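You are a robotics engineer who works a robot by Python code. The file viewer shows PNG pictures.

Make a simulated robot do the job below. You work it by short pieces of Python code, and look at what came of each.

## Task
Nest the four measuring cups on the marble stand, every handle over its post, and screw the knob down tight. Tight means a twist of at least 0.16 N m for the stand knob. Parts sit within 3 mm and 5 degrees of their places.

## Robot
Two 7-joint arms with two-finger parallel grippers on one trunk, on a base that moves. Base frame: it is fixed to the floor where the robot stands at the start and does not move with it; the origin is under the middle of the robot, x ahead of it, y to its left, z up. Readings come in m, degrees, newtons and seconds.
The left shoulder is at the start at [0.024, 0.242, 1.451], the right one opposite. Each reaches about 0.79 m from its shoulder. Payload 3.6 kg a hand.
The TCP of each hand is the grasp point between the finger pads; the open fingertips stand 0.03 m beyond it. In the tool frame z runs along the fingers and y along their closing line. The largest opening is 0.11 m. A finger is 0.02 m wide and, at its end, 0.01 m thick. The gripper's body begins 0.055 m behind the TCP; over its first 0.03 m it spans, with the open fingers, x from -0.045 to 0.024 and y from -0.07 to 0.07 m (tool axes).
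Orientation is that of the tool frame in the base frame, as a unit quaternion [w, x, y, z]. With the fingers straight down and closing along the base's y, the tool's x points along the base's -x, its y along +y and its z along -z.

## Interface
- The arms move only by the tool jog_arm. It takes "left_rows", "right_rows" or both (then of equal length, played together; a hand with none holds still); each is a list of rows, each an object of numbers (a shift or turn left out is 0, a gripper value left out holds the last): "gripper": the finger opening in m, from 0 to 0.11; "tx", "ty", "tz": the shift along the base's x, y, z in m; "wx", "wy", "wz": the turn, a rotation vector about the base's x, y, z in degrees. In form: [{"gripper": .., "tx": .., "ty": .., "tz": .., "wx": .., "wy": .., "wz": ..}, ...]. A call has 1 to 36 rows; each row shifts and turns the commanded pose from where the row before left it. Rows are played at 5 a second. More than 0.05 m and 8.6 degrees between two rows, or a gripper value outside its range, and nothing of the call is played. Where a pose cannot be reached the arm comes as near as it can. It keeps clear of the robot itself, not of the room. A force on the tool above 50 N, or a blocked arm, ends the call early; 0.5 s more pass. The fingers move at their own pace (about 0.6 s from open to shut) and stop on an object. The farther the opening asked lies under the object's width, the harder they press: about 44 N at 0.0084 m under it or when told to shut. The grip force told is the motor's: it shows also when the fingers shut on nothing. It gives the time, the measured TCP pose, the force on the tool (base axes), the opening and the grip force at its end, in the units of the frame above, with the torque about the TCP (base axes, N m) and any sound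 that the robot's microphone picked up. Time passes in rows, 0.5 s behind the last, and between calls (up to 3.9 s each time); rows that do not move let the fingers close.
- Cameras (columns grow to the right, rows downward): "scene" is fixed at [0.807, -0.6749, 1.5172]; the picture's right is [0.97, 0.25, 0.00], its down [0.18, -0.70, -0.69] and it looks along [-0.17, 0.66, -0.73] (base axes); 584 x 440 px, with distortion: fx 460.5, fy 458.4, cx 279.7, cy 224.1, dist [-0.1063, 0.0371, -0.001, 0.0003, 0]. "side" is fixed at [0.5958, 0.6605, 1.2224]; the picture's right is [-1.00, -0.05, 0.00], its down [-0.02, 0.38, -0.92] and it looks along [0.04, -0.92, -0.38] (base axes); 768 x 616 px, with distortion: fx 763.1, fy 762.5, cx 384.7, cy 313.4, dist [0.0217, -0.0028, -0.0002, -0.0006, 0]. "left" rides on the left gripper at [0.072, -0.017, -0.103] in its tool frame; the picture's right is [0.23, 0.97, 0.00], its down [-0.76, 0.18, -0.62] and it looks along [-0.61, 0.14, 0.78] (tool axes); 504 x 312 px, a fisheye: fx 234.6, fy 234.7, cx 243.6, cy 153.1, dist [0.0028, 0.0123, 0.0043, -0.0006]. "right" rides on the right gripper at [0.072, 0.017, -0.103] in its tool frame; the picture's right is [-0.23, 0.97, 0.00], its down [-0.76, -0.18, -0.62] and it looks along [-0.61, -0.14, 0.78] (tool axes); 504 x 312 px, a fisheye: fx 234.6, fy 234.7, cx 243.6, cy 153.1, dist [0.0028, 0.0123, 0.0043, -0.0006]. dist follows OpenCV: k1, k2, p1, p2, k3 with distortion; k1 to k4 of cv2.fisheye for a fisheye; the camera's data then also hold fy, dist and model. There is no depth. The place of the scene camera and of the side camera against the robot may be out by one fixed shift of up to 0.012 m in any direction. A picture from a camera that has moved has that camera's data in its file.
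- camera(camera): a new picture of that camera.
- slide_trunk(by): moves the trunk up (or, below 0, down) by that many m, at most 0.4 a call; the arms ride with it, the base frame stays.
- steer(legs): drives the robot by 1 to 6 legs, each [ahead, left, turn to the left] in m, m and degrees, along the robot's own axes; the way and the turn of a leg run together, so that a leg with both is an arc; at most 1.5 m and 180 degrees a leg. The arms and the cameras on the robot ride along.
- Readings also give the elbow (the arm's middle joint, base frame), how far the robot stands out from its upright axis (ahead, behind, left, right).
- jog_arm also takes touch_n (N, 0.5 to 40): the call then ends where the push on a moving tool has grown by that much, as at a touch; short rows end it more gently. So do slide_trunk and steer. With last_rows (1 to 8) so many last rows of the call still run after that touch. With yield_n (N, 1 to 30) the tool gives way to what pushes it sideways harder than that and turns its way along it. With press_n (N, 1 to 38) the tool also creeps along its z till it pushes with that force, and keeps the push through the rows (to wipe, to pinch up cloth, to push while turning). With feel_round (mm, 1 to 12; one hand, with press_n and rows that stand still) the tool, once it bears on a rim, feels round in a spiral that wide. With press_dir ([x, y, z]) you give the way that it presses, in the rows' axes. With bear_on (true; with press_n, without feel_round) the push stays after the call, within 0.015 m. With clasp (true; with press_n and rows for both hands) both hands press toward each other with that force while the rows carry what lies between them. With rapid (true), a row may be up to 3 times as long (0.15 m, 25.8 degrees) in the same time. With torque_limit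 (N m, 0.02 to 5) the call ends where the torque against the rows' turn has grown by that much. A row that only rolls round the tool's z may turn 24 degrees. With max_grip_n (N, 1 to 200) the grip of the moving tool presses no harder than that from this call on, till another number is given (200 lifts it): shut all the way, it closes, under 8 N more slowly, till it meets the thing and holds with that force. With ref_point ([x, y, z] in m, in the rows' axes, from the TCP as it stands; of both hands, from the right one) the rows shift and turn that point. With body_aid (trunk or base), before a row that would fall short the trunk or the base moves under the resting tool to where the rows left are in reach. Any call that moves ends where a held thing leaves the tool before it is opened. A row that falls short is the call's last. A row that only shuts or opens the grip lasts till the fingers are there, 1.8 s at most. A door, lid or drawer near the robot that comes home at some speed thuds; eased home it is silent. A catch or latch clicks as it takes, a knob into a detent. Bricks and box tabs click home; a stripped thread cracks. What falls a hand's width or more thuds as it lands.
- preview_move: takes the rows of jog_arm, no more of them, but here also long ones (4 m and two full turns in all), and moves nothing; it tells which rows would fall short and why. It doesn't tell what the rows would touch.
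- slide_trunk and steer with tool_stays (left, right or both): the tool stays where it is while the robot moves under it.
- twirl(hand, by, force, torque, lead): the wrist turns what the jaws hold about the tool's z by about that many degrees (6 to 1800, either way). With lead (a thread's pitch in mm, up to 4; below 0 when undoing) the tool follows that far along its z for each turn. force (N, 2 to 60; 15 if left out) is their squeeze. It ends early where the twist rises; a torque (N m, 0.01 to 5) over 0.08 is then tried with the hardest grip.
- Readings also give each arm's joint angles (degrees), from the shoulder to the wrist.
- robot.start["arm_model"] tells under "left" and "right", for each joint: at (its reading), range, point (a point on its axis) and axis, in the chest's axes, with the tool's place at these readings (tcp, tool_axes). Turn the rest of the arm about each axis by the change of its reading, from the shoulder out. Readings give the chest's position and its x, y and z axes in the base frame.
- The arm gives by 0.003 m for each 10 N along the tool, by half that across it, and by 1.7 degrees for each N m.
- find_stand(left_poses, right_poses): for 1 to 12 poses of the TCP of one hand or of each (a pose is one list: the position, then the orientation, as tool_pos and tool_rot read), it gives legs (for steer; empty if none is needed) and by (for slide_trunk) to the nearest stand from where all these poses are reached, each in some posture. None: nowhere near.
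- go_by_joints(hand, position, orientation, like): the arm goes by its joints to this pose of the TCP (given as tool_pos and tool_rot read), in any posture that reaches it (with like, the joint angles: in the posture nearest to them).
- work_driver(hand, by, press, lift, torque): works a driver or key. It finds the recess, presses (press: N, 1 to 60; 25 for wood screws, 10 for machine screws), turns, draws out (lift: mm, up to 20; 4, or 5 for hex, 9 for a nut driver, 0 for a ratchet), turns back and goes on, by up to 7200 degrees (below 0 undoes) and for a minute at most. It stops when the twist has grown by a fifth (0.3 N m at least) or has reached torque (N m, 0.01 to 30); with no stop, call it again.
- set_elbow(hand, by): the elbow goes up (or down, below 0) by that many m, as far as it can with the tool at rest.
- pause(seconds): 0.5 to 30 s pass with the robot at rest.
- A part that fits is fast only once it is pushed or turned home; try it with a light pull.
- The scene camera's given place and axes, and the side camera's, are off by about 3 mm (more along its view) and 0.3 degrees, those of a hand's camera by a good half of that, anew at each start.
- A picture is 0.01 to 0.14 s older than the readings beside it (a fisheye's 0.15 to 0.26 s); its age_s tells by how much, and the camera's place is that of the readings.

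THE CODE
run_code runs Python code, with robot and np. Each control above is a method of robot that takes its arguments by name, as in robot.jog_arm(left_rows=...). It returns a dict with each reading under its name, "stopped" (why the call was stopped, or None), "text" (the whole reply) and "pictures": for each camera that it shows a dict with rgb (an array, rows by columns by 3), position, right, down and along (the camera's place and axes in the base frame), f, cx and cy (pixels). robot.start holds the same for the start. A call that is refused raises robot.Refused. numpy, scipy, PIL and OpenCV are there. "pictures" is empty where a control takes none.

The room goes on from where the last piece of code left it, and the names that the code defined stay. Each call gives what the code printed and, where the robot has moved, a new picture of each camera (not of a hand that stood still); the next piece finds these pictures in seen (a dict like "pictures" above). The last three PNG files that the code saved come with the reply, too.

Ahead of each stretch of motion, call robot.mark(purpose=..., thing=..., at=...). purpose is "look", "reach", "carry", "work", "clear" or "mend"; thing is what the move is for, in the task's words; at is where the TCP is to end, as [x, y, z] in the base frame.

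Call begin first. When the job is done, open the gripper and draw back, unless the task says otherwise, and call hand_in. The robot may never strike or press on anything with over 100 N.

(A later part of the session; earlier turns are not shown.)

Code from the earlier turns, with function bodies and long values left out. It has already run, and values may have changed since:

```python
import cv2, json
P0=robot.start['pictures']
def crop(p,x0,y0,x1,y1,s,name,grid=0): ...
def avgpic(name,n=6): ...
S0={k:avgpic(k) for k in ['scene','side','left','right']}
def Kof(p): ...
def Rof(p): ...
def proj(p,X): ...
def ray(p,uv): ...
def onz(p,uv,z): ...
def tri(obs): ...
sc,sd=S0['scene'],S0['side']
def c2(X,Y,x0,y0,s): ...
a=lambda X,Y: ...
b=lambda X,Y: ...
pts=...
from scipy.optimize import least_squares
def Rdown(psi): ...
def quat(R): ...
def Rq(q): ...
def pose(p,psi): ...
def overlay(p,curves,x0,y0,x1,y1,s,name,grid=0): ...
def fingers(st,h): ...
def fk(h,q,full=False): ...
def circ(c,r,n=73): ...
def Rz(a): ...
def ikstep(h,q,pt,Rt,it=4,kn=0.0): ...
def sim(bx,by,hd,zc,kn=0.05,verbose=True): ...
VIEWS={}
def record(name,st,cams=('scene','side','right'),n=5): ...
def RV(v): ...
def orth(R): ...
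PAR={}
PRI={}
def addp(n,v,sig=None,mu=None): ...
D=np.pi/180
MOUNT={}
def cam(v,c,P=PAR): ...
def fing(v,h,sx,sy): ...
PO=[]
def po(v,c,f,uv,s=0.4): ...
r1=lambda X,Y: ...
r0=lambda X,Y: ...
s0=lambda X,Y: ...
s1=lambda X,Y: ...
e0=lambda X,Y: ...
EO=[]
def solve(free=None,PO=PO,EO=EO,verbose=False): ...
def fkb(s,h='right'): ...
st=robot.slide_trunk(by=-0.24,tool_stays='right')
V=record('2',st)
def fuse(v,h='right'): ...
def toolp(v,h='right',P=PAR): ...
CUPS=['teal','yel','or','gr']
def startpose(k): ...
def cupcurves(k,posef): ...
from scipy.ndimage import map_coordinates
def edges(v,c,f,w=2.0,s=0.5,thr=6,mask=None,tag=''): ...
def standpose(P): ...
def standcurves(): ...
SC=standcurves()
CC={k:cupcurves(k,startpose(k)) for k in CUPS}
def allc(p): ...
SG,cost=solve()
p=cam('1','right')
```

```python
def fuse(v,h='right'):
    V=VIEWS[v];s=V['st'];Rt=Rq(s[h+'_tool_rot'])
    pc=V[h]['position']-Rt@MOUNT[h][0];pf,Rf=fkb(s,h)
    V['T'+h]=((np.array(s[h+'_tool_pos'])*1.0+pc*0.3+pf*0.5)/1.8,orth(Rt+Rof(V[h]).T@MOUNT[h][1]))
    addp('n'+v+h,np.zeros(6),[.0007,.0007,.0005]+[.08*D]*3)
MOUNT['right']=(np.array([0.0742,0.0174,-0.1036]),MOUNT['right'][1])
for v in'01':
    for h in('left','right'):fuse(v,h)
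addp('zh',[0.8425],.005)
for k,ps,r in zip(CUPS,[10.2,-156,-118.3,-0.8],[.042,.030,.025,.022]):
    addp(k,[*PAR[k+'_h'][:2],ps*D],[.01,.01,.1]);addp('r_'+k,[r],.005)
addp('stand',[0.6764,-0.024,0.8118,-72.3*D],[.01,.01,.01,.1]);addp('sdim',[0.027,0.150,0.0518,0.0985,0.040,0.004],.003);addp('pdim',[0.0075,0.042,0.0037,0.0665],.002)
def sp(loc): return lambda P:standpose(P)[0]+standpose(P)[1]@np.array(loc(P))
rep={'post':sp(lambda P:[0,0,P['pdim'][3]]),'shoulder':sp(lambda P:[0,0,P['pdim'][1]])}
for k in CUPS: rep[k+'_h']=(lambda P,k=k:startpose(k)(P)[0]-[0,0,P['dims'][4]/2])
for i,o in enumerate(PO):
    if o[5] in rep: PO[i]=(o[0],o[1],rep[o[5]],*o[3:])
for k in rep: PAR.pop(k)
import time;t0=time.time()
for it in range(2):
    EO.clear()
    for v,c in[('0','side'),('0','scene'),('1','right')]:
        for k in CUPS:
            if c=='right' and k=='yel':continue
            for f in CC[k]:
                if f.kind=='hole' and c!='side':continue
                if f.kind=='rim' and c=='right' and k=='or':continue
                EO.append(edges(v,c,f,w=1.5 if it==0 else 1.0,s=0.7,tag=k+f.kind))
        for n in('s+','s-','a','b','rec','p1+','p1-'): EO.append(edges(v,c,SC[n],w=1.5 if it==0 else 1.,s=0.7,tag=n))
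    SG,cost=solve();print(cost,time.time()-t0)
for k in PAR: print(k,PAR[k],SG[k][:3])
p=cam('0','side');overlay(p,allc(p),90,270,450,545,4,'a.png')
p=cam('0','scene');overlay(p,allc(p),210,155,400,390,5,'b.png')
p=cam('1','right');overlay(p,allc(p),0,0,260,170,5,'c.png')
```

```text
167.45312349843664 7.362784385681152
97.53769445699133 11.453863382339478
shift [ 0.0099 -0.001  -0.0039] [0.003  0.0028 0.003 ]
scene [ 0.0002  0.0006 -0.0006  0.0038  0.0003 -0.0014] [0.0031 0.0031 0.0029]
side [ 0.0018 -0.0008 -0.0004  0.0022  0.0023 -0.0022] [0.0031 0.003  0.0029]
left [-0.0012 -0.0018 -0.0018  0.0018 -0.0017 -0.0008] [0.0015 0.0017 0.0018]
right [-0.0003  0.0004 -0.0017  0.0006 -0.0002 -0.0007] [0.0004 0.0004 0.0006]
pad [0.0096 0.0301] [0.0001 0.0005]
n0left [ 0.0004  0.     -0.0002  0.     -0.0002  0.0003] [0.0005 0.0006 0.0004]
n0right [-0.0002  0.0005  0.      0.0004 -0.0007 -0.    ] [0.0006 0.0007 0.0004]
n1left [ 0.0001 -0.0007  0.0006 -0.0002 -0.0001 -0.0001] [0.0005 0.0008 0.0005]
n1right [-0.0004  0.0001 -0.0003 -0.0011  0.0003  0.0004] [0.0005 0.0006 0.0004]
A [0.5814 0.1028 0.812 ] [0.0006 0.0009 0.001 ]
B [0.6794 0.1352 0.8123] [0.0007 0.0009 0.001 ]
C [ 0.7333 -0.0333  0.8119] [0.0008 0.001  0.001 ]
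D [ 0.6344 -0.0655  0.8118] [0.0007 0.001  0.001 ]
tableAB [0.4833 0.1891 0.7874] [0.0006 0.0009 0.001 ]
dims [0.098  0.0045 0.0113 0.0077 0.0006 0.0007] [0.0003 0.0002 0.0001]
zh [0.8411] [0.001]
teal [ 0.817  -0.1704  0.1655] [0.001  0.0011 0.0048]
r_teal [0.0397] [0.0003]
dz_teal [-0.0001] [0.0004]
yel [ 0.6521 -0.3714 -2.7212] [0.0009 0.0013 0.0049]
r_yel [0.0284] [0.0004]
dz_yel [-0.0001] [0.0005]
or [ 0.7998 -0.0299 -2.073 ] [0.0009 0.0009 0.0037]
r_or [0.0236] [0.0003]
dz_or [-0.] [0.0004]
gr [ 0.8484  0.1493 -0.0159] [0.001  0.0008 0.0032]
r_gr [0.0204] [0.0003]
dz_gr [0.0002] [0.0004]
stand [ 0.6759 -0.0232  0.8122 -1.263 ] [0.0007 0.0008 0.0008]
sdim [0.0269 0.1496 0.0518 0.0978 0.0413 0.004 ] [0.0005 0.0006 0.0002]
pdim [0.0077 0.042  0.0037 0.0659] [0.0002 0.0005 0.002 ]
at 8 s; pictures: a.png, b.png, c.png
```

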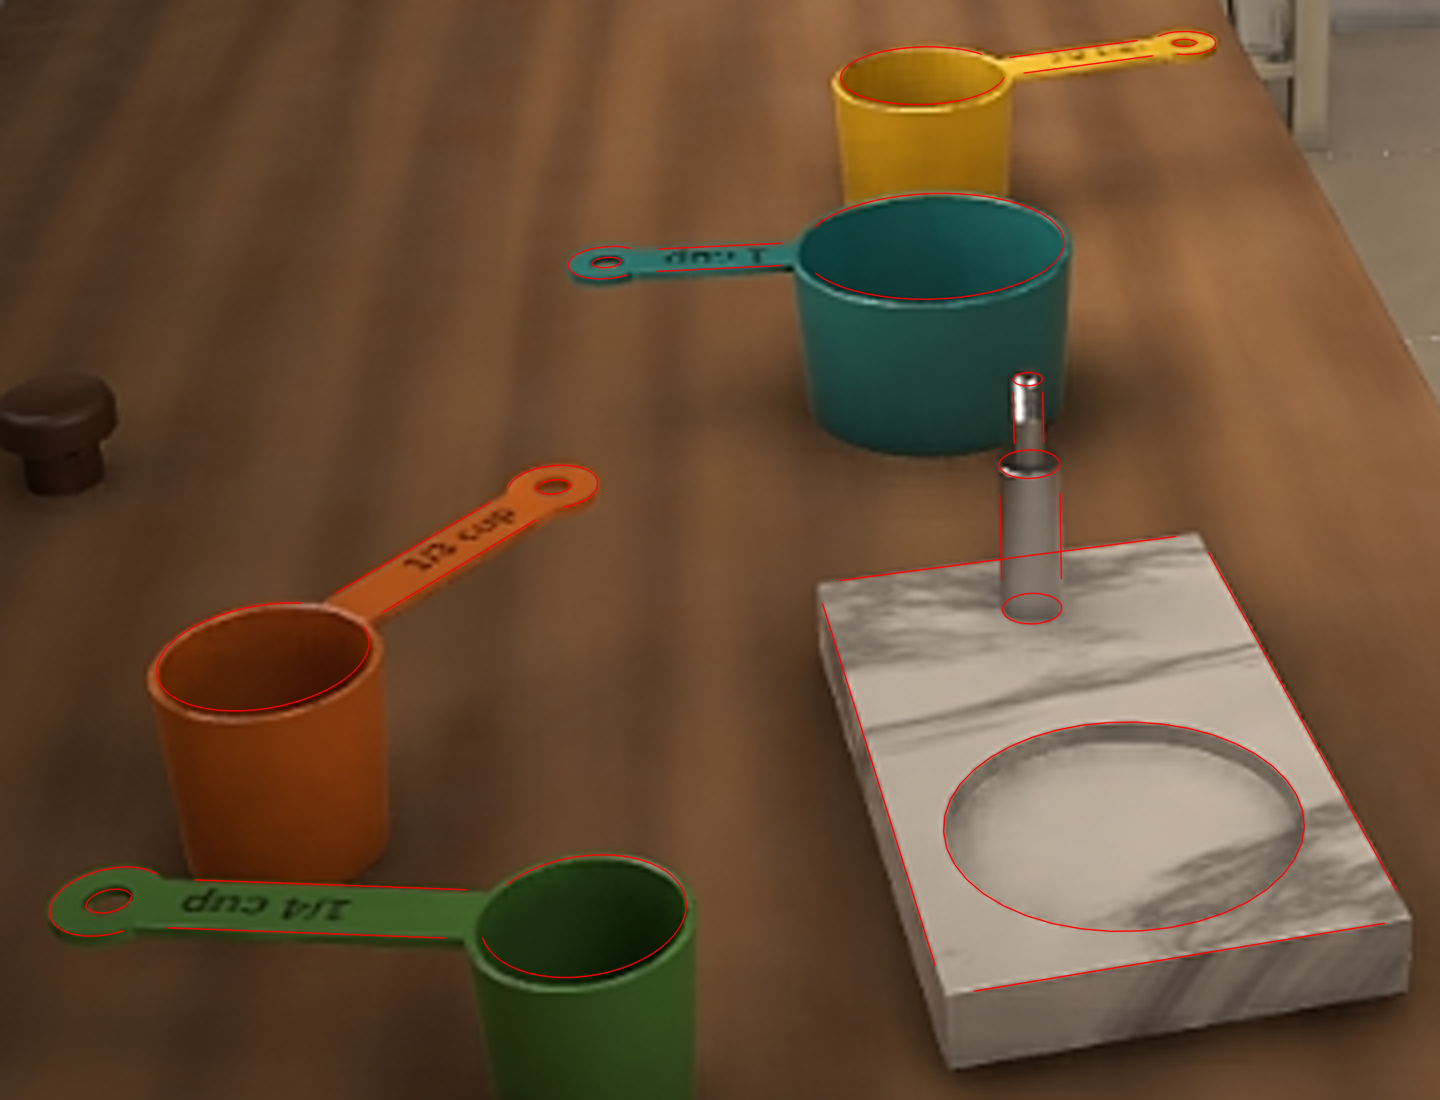

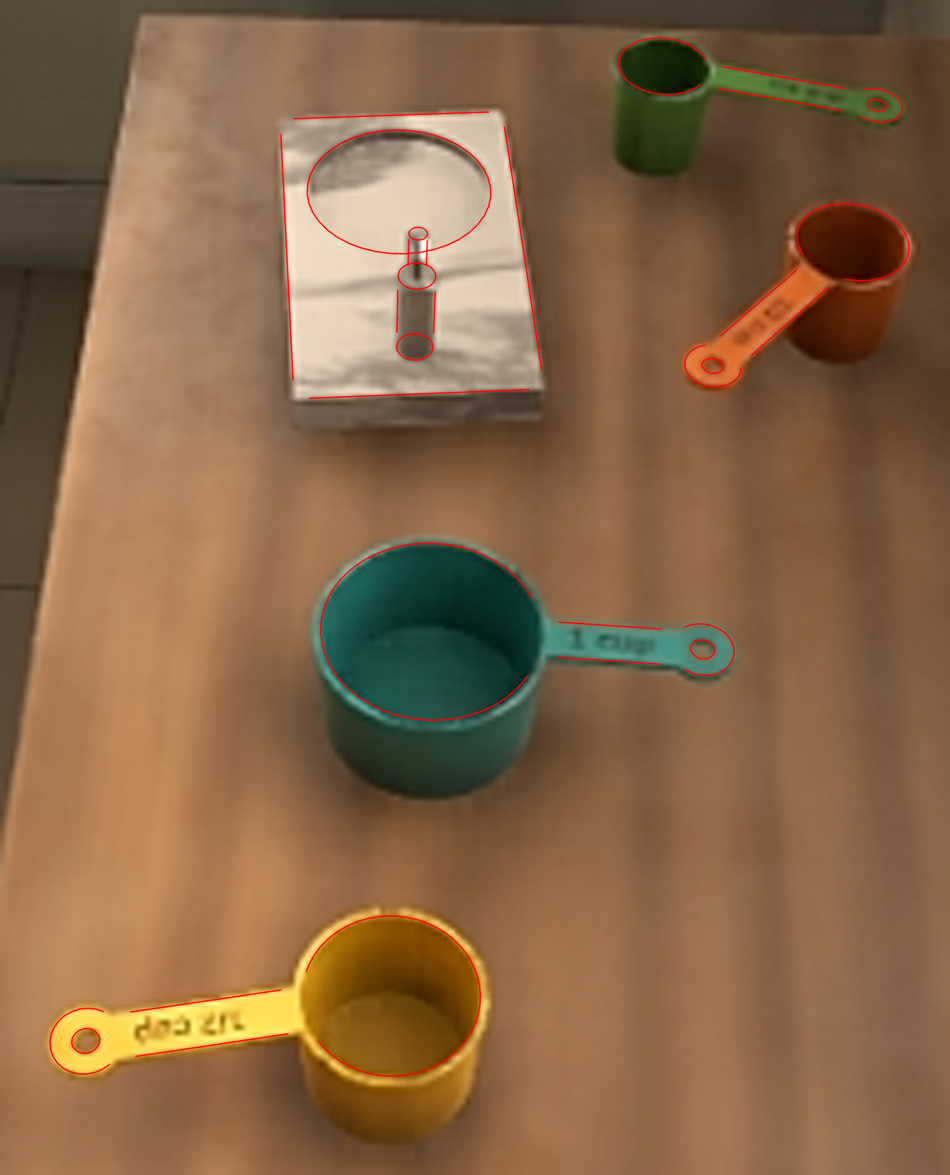

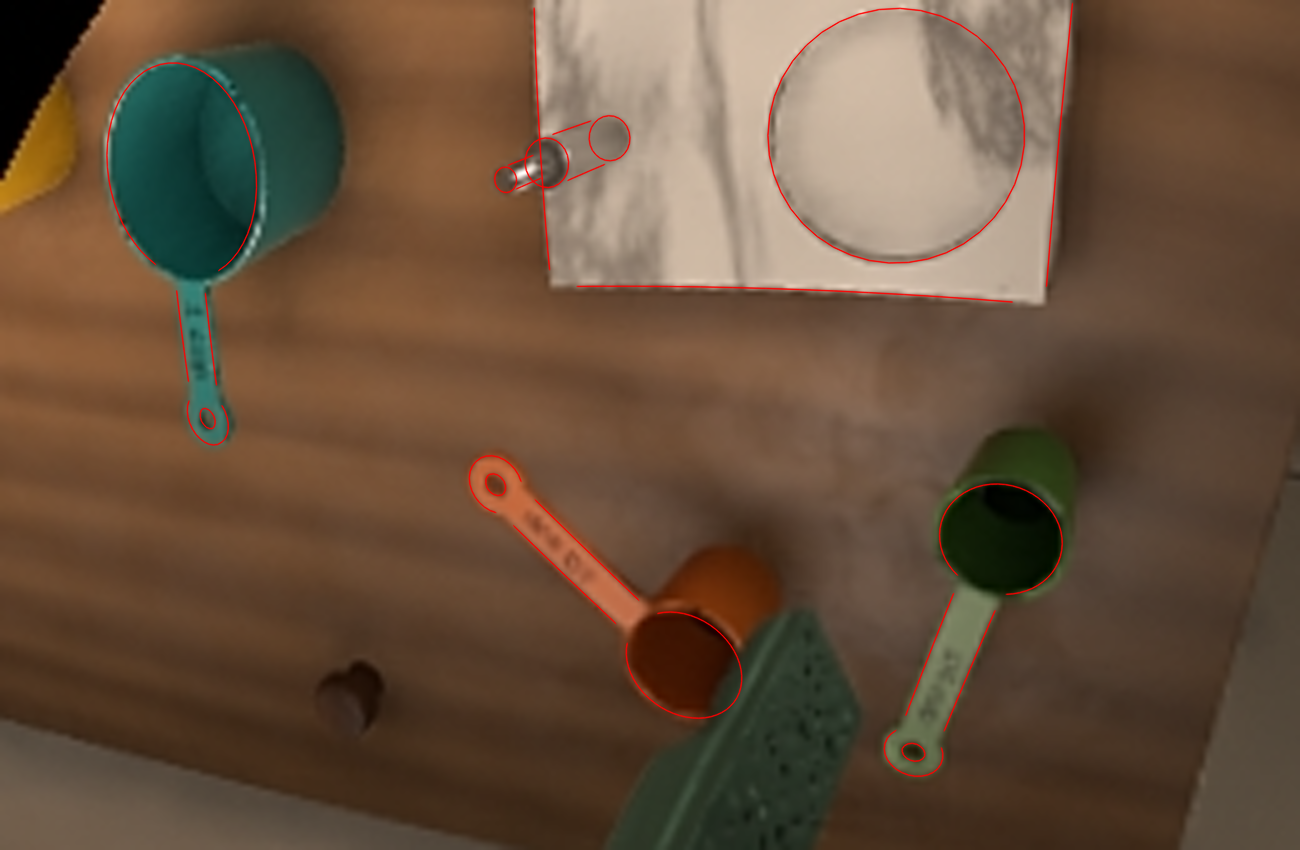

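```python
GX=0.040;GD=0.006
def grasp(k):
    o,R=startpose(k)(PAR);return o+R@[-GX,0,0.03-GD],PAR[k][2]/D
def place(z):
    o,R=standpose(PAR);p=o+R@[-GX,0,0];p[2]=z;return p,PAR['stand'][3]/D
def yawof(R): return np.degrees(np.arctan2(R[1,0],R[0,0]))
CMD={'p':np.array([0.6320,0.1738,1.0746]),'psi':218.3}
def mkrow(dp,dpsi,g=None):
    r={'tx':float(dp[0]),'ty':float(dp[1]),'tz':float(dp[2]),'wz':float(dpsi)}
    if g is not None:r['gripper']=float(g)
    return r
up=np.array([0,0,1.])
W=[]
for k in CUPS:
    p,ps=grasp(k);W+=[(p+.04*up,ps),(p,ps),(p+.085*up,ps),place(.955),place(.885),place(.94)]
W+=[(np.array([.969,-.122,.87]),-120),(np.array([.969,-.122,.83]),-120),(np.array([.9,-.122,.92]),-120),(np.array([.676,-.023,.935]),-60),(np.array([.676,-.023,.9]),-60)]
def longrows(W):
    rows=[];p,ps=CMD['p'],CMD['psi']
    for q,qs in W: rows.append(mkrow(q-p,qs-ps));p,ps=q,qs
    return rows
rows=longrows(W);rows[0]['gripper']=0.035
for n in (12,18):
    try: print(n,robot.preview_move(right_rows=rows[:n])['text'])
    except Exception as e: print(e)
def simW(W,s,dc=(0,0,0),kn=.02):
    A=orth(np.array(s['chest axes']).T);c=np.array(s['chest position'])+dc;q=np.array(s['right_joint angles']);p0,psi0=CMD['p'],CMD['psi']
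    for p,psi in W:
        for u in np.linspace(0,1,12)[1:]: q,e,er,el=ikstep('right',q,A.T@(p0+(p-p0)*u-c),A.T@Rdown(psi0+(psi-psi0)*u),kn=kn)
        p0,psi0=p,psi;print(p,round(psi),np.round(q),round(e,4),round(er,1),np.round(A@el+c,2))
simW(W,st)
```

```text
12 every row is in reach
18 every row is in reach
[ 0.7776 -0.177   0.9051] 9 [  72.  104.  -92.  115. -117.   74.   20.] 0.0 0.0 [ 0.59 -0.35  1.23]
[ 0.7776 -0.177   0.8651] 9 [  67.  100.  -95.  111. -116.   65.   24.] 0.0 0.0 [ 0.61 -0.34  1.22]
[ 0.7776 -0.177   0.9501] 9 [  67.  108.  -81.  118. -114.   80.   16.] 0.0 0.0 [ 0.58 -0.36  1.25]
[0.6638 0.0149 0.955 ] -72 [  71.   80.  -78.  141. -136.  102.  140.] 0.0 0.0 [ 0.68 -0.27  1.18]
[0.6638 0.0149 0.885 ] -72 [  61.   76.  -83.  136. -143.   92.  145.] 0.0 0.0 [ 0.69 -0.26  1.15]
[0.6638 0.0149 0.94  ] -72 [  67.   79.  -77.  140. -138.  100.  141.] 0.0 0.0 [ 0.68 -0.27  1.17]
[ 0.6886 -0.3551  0.905 ] -156 [  69.  129. -106.  111. -100.   56.  156.] 0.0 0.0 [ 0.47 -0.38  1.28]
[ 0.6886 -0.3551  0.865 ] -156 [  71.  124. -113.  107. -100.   49.  160.] 0.0 0.0 [ 0.49 -0.38  1.27]
[ 0.6886 -0.3551  0.95  ] -156 [ 63. 134. -98. 114. -95.  60. 152.] 0.0 0.0 [ 0.46 -0.38  1.32]
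[0.6638 0.0149 0.955 ] -72 [  53.   78.  -58.  141. -139.  108.  137.] 0.0 0.0 [ 0.68 -0.27  1.16]
[0.6638 0.0149 0.885 ] -72 [  45.   75.  -65.  136. -147.   97.  141.] 0.0 0.0 [ 0.68 -0.27  1.13]
[0.6638 0.0149 0.94  ] -72 [  52.   78.  -61.  140. -140.  105.  138.] 0.0 0.0 [ 0.68 -0.27  1.16]
[0.8191 0.0051 0.9051] -119 [  52.   72.  -57.  106. -136.  100.  157.] 0.0 0.0 [ 0.69 -0.25  1.14]
[0.8191 0.0051 0.8651] -119 [  48.   70.  -58.  102. -137.   94.  158.] 0.0 0.0 [ 0.69 -0.25  1.12]
[0.8191 0.0051 0.9501] -119 [  58.   74.  -57.  108. -135.  108.  154.] 0.0 0.0 [ 0.69 -0.25  1.15]
[0.6638 0.0149 0.955 ] -72 [  56.   79.  -62.  141. -138.  106.  137.] 0.0 0.0 [ 0.68 -0.27  1.16]
[0.6638 0.0149 0.885 ] -72 [  48.   76.  -68.  136. -146.   96.  142.] 0.0 0.0 [ 0.68 -0.27  1.14]
[0.6638 0.0149 0.94  ] -72 [  55.   78.  -65.  140. -140.  104.  139.] 0.0 0.0 [ 0.68 -0.27  1.16]
[0.8084 0.1499 0.9053] -1 [  77.   50.  -82.   94. -134.  100.   51.] 0.0 0.0 [ 0.74 -0.13  1.14]
[0.8084 0.1499 0.8653] -1 [  76.   49.  -87.   90. -132.   92.   54.] 0.0 0.0 [ 0.74 -0.12  1.13]
[0.8084 0.1499 0.9503] -1 [  88.   52.  -90.   96. -128.  101.   53.] 0.0 0.0 [ 0.74 -0.13  1.18]
[0.6638 0.0149 0.955 ] -72 [  75.   80.  -83.  141. -135.  101.  141.] 0.0 0.0 [ 0.68 -0.27  1.18]
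[0.6638 0.0149 0.885 ] -72 [  65.   76.  -87.  136. -143.   91.  146.] 0.0 0.0 [ 0.69 -0.26  1.16]
[0.6638 0.0149 0.94  ] -72 [  71.   79.  -81.  140. -137.   99.  142.] 0.0 0.0 [ 0.68 -0.27  1.18]
[ 0.969 -0.122  0.87 ] -120 [  70.   68.  -79.   57. -116.   86.  122.] 0.0 0.0 [ 0.71 -0.22  1.15]
[ 0.969 -0.122  0.83 ] -120 [  66.   64.  -79.   51. -112.   80.  121.] 0.0 0.0 [ 0.71 -0.2   1.13]
[ 0.9   -0.122  0.92 ] -120 [  71.   83.  -79.   87. -119.   89.  135.] 0.0 0.0 [ 0.67 -0.29  1.19]
[ 0.676 -0.023  0.935] -60 [  67.   88.  -80.  140. -134.   93.  124.] 0.0 0.0 [ 0.66 -0.3   1.19]
[ 0.676 -0.023  0.9  ] -60 [  62.   86.  -82.  137. -138.   88.  127.] 0.0 0.0 [ 0.66 -0.3   1.18]
at 8 s; pictures: scene, side
```

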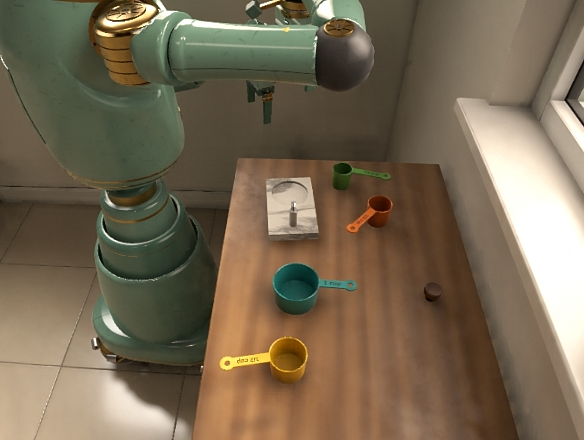

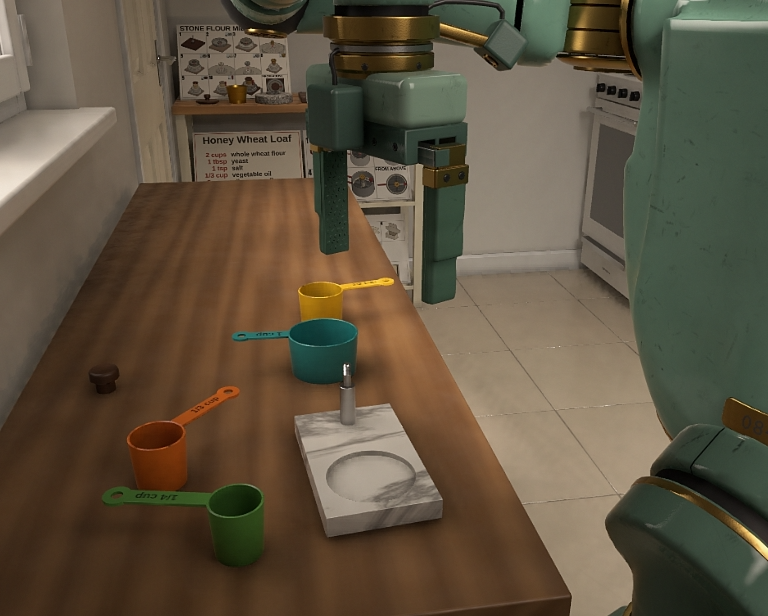

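```python
from scipy.interpolate import BSpline
def trap(t,a=0.25):
    t=np.clip(t,0,1);v=1/(1-a)
    return np.where(t<a,v*t*t/(2*a),np.where(t>1-a,1-v*(1-t)**2/(2*a),v*(t-a/2)))
def path(ctrl,psi,vmax=0.04,wmax=8.0,yw=(0,1),a=0.25,nmin=3):
    C=np.array([CMD['p']]+[np.array(c,float) for c in ctrl]);k=min(3,len(C)-1)
    kn=np.r_[[0]*k,np.linspace(0,1,len(C)-k+1),[1]*k];X=BSpline(kn,C,k)(np.linspace(0,1,400))
    s=np.r_[0,np.cumsum(np.linalg.norm(np.diff(X,axis=0),axis=1))];s=s/max(s[-1],1e-9)
    for n in range(nmin,37):
        t=np.linspace(0,1,n+1);u=trap(t,a);Pp=np.stack([np.interp(u,s,X[:,i]) for i in range(3)],1)
        Y=CMD['psi']+(psi-CMD['psi'])*trap((t-yw[0])/(yw[1]-yw[0]),0.15)
        if np.linalg.norm(np.diff(Pp,axis=0),axis=1).max()<=vmax and abs(np.diff(Y)).max()<=wmax:break
    return Pp,Y
def torows(Pp,Y,g=None): return [mkrow(Pp[i+1]-Pp[i],Y[i+1]-Y[i],g) for i in range(len(Y)-1)]
def show(s):
    R=Rq(s['right_tool_rot'])
    print('stopped',s['stopped'],'t',s['clock'],'pos',s['right_tool_pos'],'cmd',CMD['p'],'yaw',round(yawof(R),2),round(CMD['psi'],2),'z',R[:,2])
    print(' F',s['right_ft_force'],'T',s['right_wrist_torque'],'open',s['right_opening'],s['right_finger_force'],'q',s['right_joint angles'],'el',s['right_elbow'],'chest',s['chest position'])
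    known=set(robot.start)
    ex={k:v for k,v in s.items() if k not in known}
    if ex:print(ex)
def play(Pp,Y,g=None,extra=(),**kw):
    global st
    rows=torows(Pp,Y,g)+list(extra)
    st=robot.jog_arm(right_rows=rows,**kw)
    CMD['p']=Pp[-1].copy();CMD['psi']=float(Y[-1]);show(st);return st
def mark(purpose,thing,at): robot.mark(purpose=purpose,thing=thing,at=[round(float(v),4) for v in at])
NAME={'teal':'1 cup measuring cup','yel':'1/2 cup measuring cup','or':'1/3 cup measuring cup','gr':'1/4 cup measuring cup'}
p,ps=grasp('teal');tg=p+0.022*up
Pp,Y=path([[0.72,0.02,1.05],tg+0.1*up,tg],ps,wmax=8.4);print(len(Y))
pv=robot.preview_move(right_rows=torows(Pp,Y,0.036))['text'];print(pv)
if pv.startswith('every'):
    mark('reach',NAME['teal'],p);play(Pp,Y,0.036)
    V=record('3',st);fuse('3')
    c=cam('3','right');overlay(c,allc(c),100,0,400,220,4,'a.png',20)
```

```text
31
every row is in reach
stopped None t 14.9 pos [0.7785, -0.1782, 0.8864] cmd [ 0.7776 -0.177   0.8871] yaw 9.29 9.48 z [-0.0035 -0.0063 -1.    ]
 F [0.2, 0.1, 0.9] T [-0.01, -0.02, 0.04] open 0.0356 0.0 q [83.4, 103.2, -104.8, 113.2, -119.7, 74.3, 19.9] el [0.5938, -0.3547, 1.2113] chest [0.2712, 0.0953, 1.2125]
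{"right joints allow a turn about the tool's z of": [180.0, -190.0]}
at 15 s; pictures: scene, right, side, a.png
```

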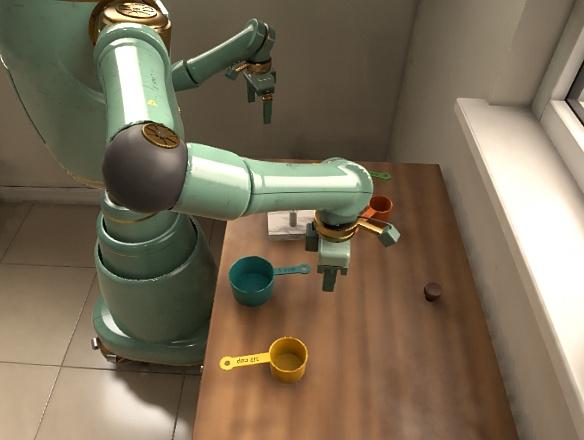

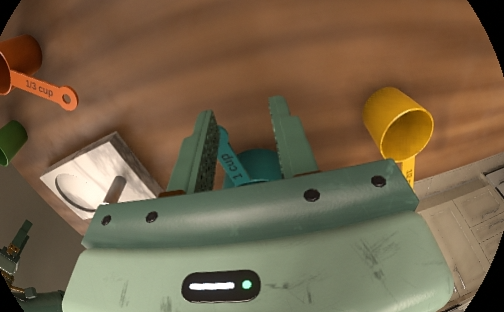

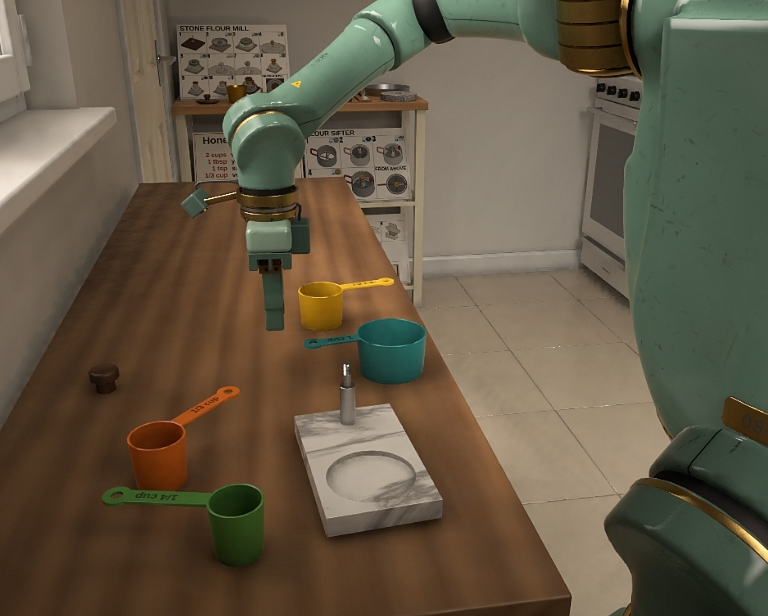

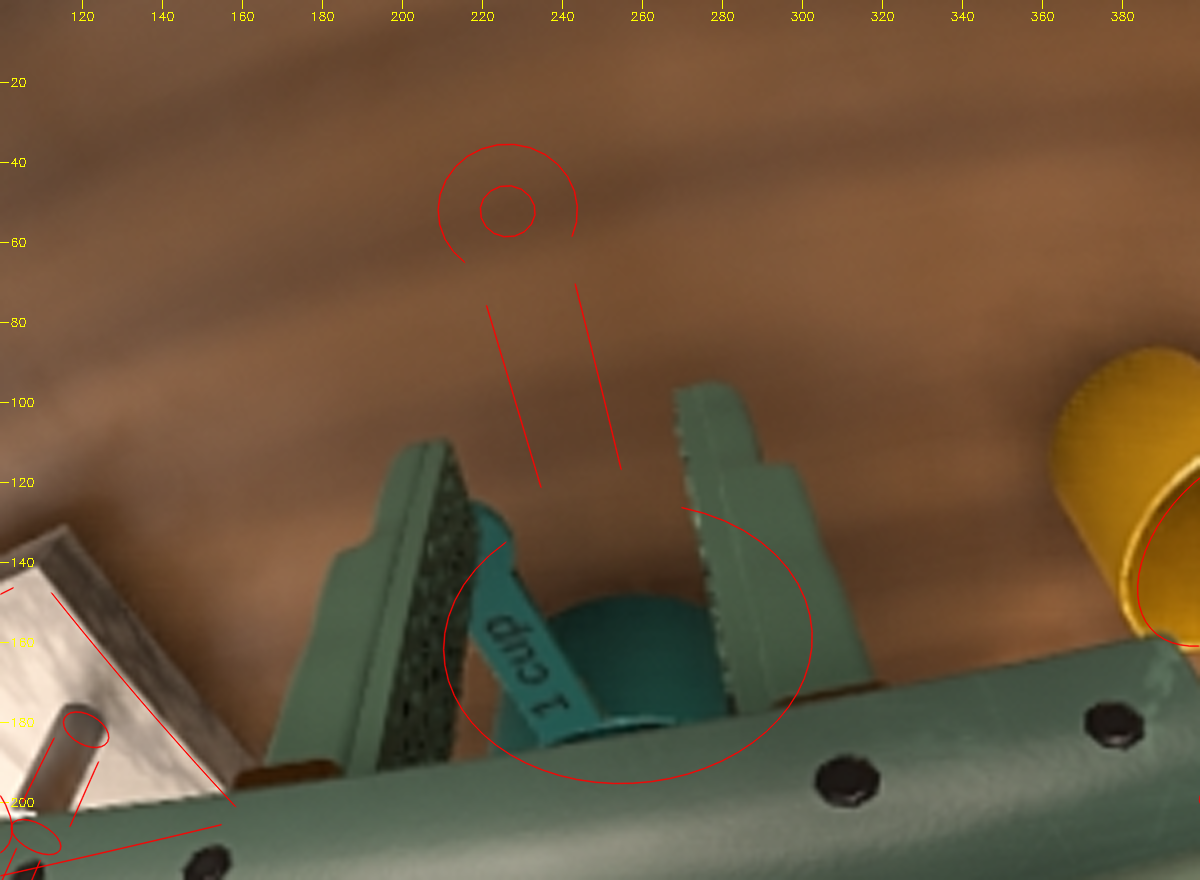

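```python
print(st['text'])
d1=np.abs(VIEWS['3']['side']['rgb'].astype(int)-VIEWS['2']['side']['rgb']).clip(0,63)*4
crop(d1.astype(np.uint8),70,250,470,580,3,'a.png')
crop(VIEWS['3']['side'],250,290,440,430,7,'b.png',10)
crop(VIEWS['3']['scene'],220,230,360,320,9,'c.png',10)
```

```text
clock: 14.9
left_tool_pos: [0.4779, 0.3984, 0.8228]
left_tool_rot: [-0.008, -0.328, 0.945, -0.001]
left_ft_force: [0.0, 0.3, -0.2]
left_wrist_torque: [-0.04, 0.0, 0.01]
left_opening: 0.1102
left_finger_force: 0.1
left_joint angles: [16.6, -7.1, -18.7, 105.8, 69.6, -163.3, 91.5]
left_elbow: [0.227, 0.3068, 0.909]
right_tool_pos: [0.7785, -0.1782, 0.8864]
right_tool_rot: [0.003, 0.997, 0.081, -0.002]
right_ft_force: [0.2, 0.1, 0.9]
right_wrist_torque: [-0.01, -0.02, 0.04]
right_opening: 0.0356
right_finger_force: 0.0
right_joint angles: [83.4, 103.2, -104.8, 113.2, -119.7, 74.3, 19.9]
right_elbow: [0.5938, -0.3547, 1.2113]
right joints allow a turn about the tool's z of: [180.0, -190.0]
trunk travel left (down, up): [-0.324, 0.439]
robot x, y, heading: [0.233, 0.0651, 38.1]
stands out: [0.445, 0.326, 0.301, 0.617]
chest position: [0.2712, 0.0953, 1.2125]
chest axes: [[0.7791, 0.614, -0.1261], [-0.619, 0.7854, 0.0002], [0.0992, 0.0779, 0.992]]
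at 15 s; pictures: a.png, b.png, c.png
```

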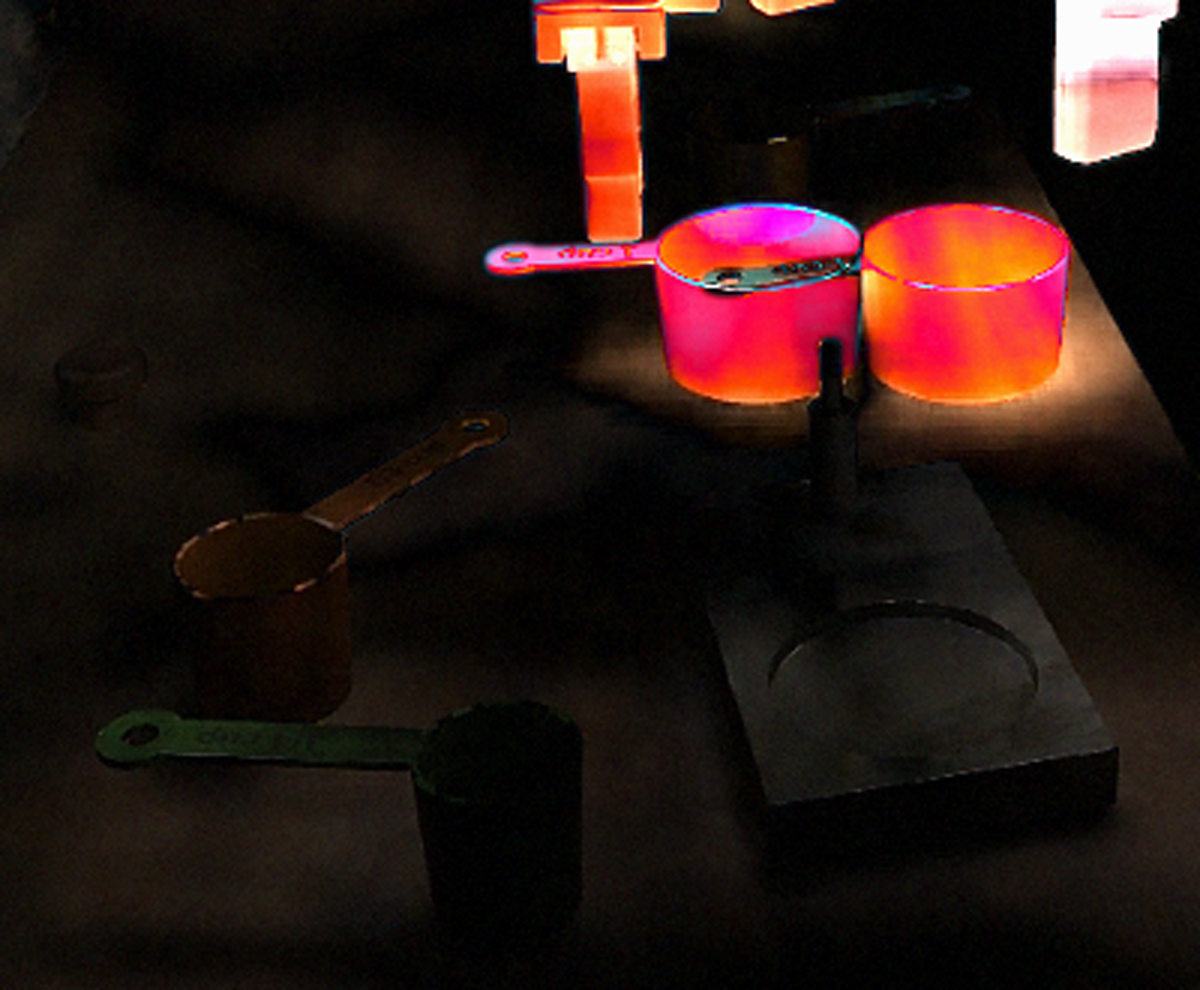

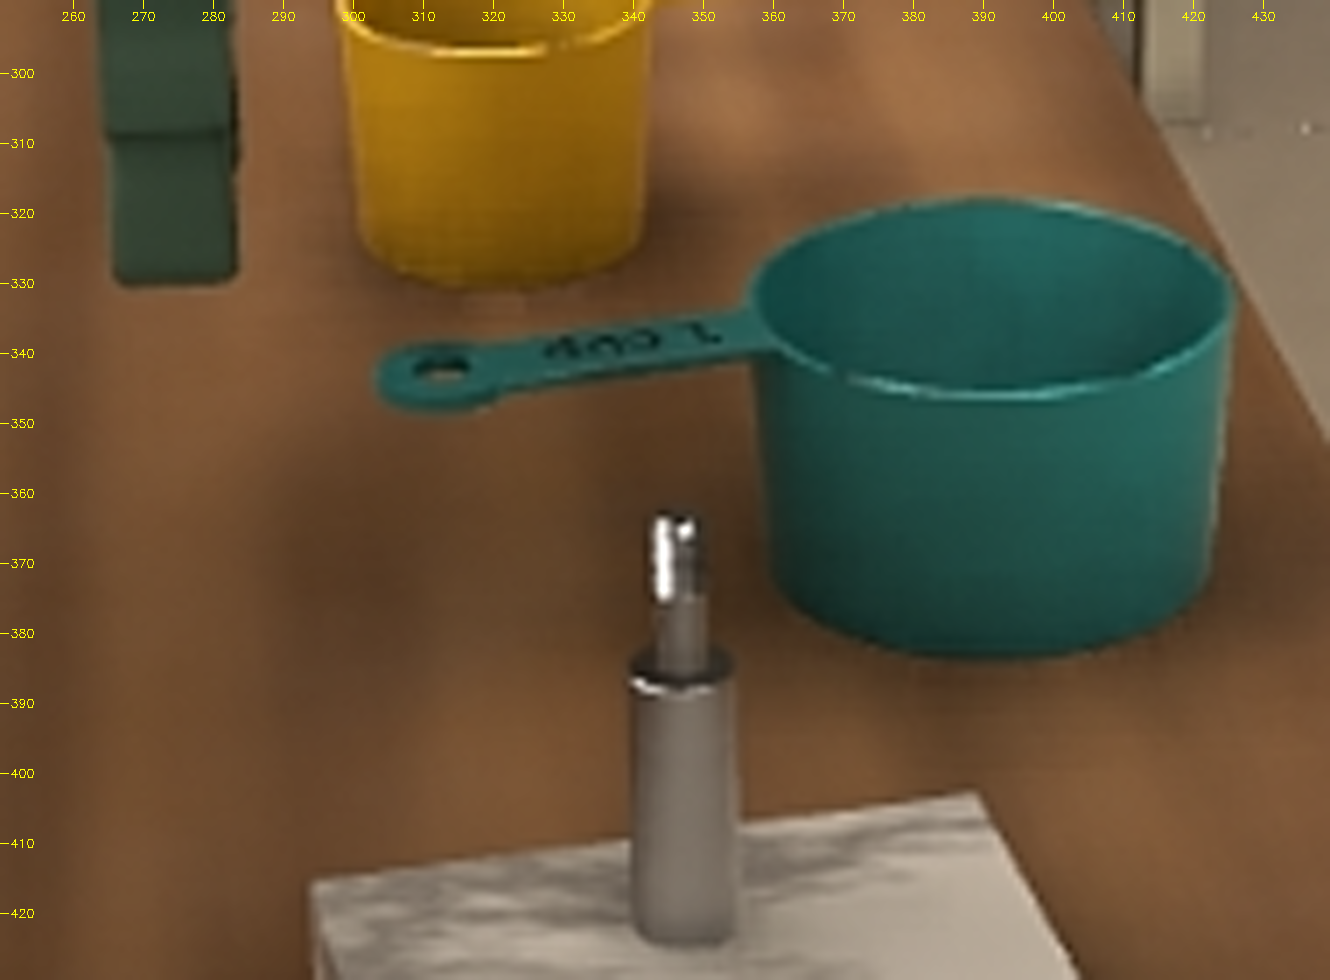

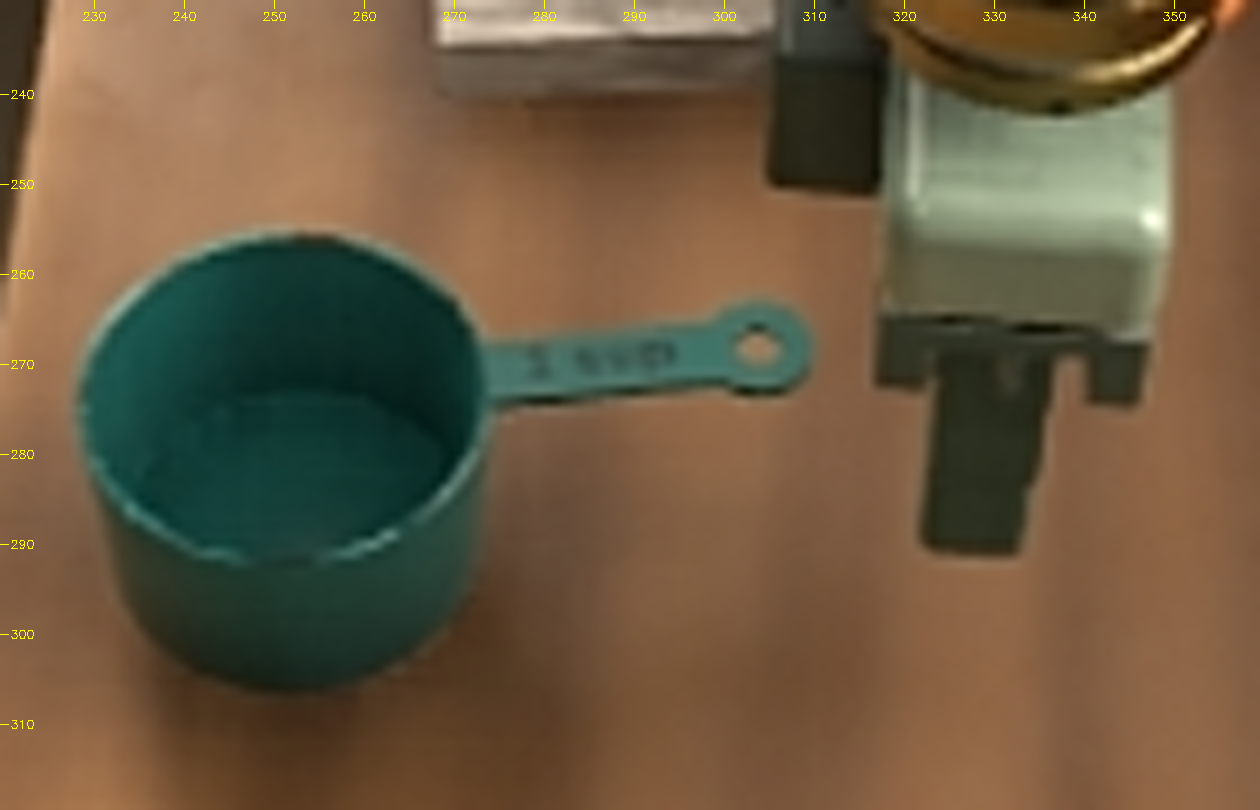

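```python
PRI['dims'][0][4]=0.0005;PRI['dims'][1][4]=0.0003
EO[:]=[e for e in EO if not e[7].endswith('rim')]
PRI['dims'][0][0]=0.098;PRI['dims'][1][0]=0.0004
h3=tri([(cam('3','side'),c2(442,368,250,290,7)),(cam('3','scene'),c2(757,346,220,230,9))]);c3=tri([(cam('3','side'),c2(992,298,250,290,7)),(cam('3','scene'),c2(284,398,220,230,9))]);print(h3,c3)
d=h3[0]-c3[0]
addp('teal2',[*h3[0][:2],np.arctan2(d[1],d[0])],[.01,.01,.1]);addp('dz_teal2',[0],.0005)
CC['teal2']=cupcurves('teal',startpose('teal2'))
hc=lambda k:(lambda P:startpose(k)(P)[0]-[0,0,P['dims'][4]/2])
po('3','side',hc('teal2'),c2(442,368,250,290,7));po('3','scene',hc('teal2'),c2(757,346,220,230,9))
print(Rof(VIEWS['3']['right']).T@MOUNT['right'][1], fkb(st)[1],fkb(st)[0])
c=cam('3','right')
overlay(c,allc(c),0,20,170,240,6,'a.png',10)
crop(c,190,80,310,180,10,'b.png',5)
overlay(c,allc(c),350,75,450,195,8,'c.png',10)
```

```text
(array([ 0.7283, -0.1546,  0.841 ]), [array([ 0.25, -0.05]), array([0.18, 0.02])]) (array([ 0.6375, -0.191 ,  0.8397]), [array([-0.14, -0.01]), array([-0.07, -0.01])])
[[ 0.9864  0.1647 -0.0021]
 [ 0.1648 -0.9863 -0.0018]
 [-0.0023  0.0014 -1.    ]] [[ 0.9867  0.1627 -0.0007]
 [ 0.1627 -0.9867 -0.0042]
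 [-0.0013  0.004  -1.    ]] [ 0.7786 -0.1781  0.8881]
at 15 s; pictures: a.png, b.png, c.png
```

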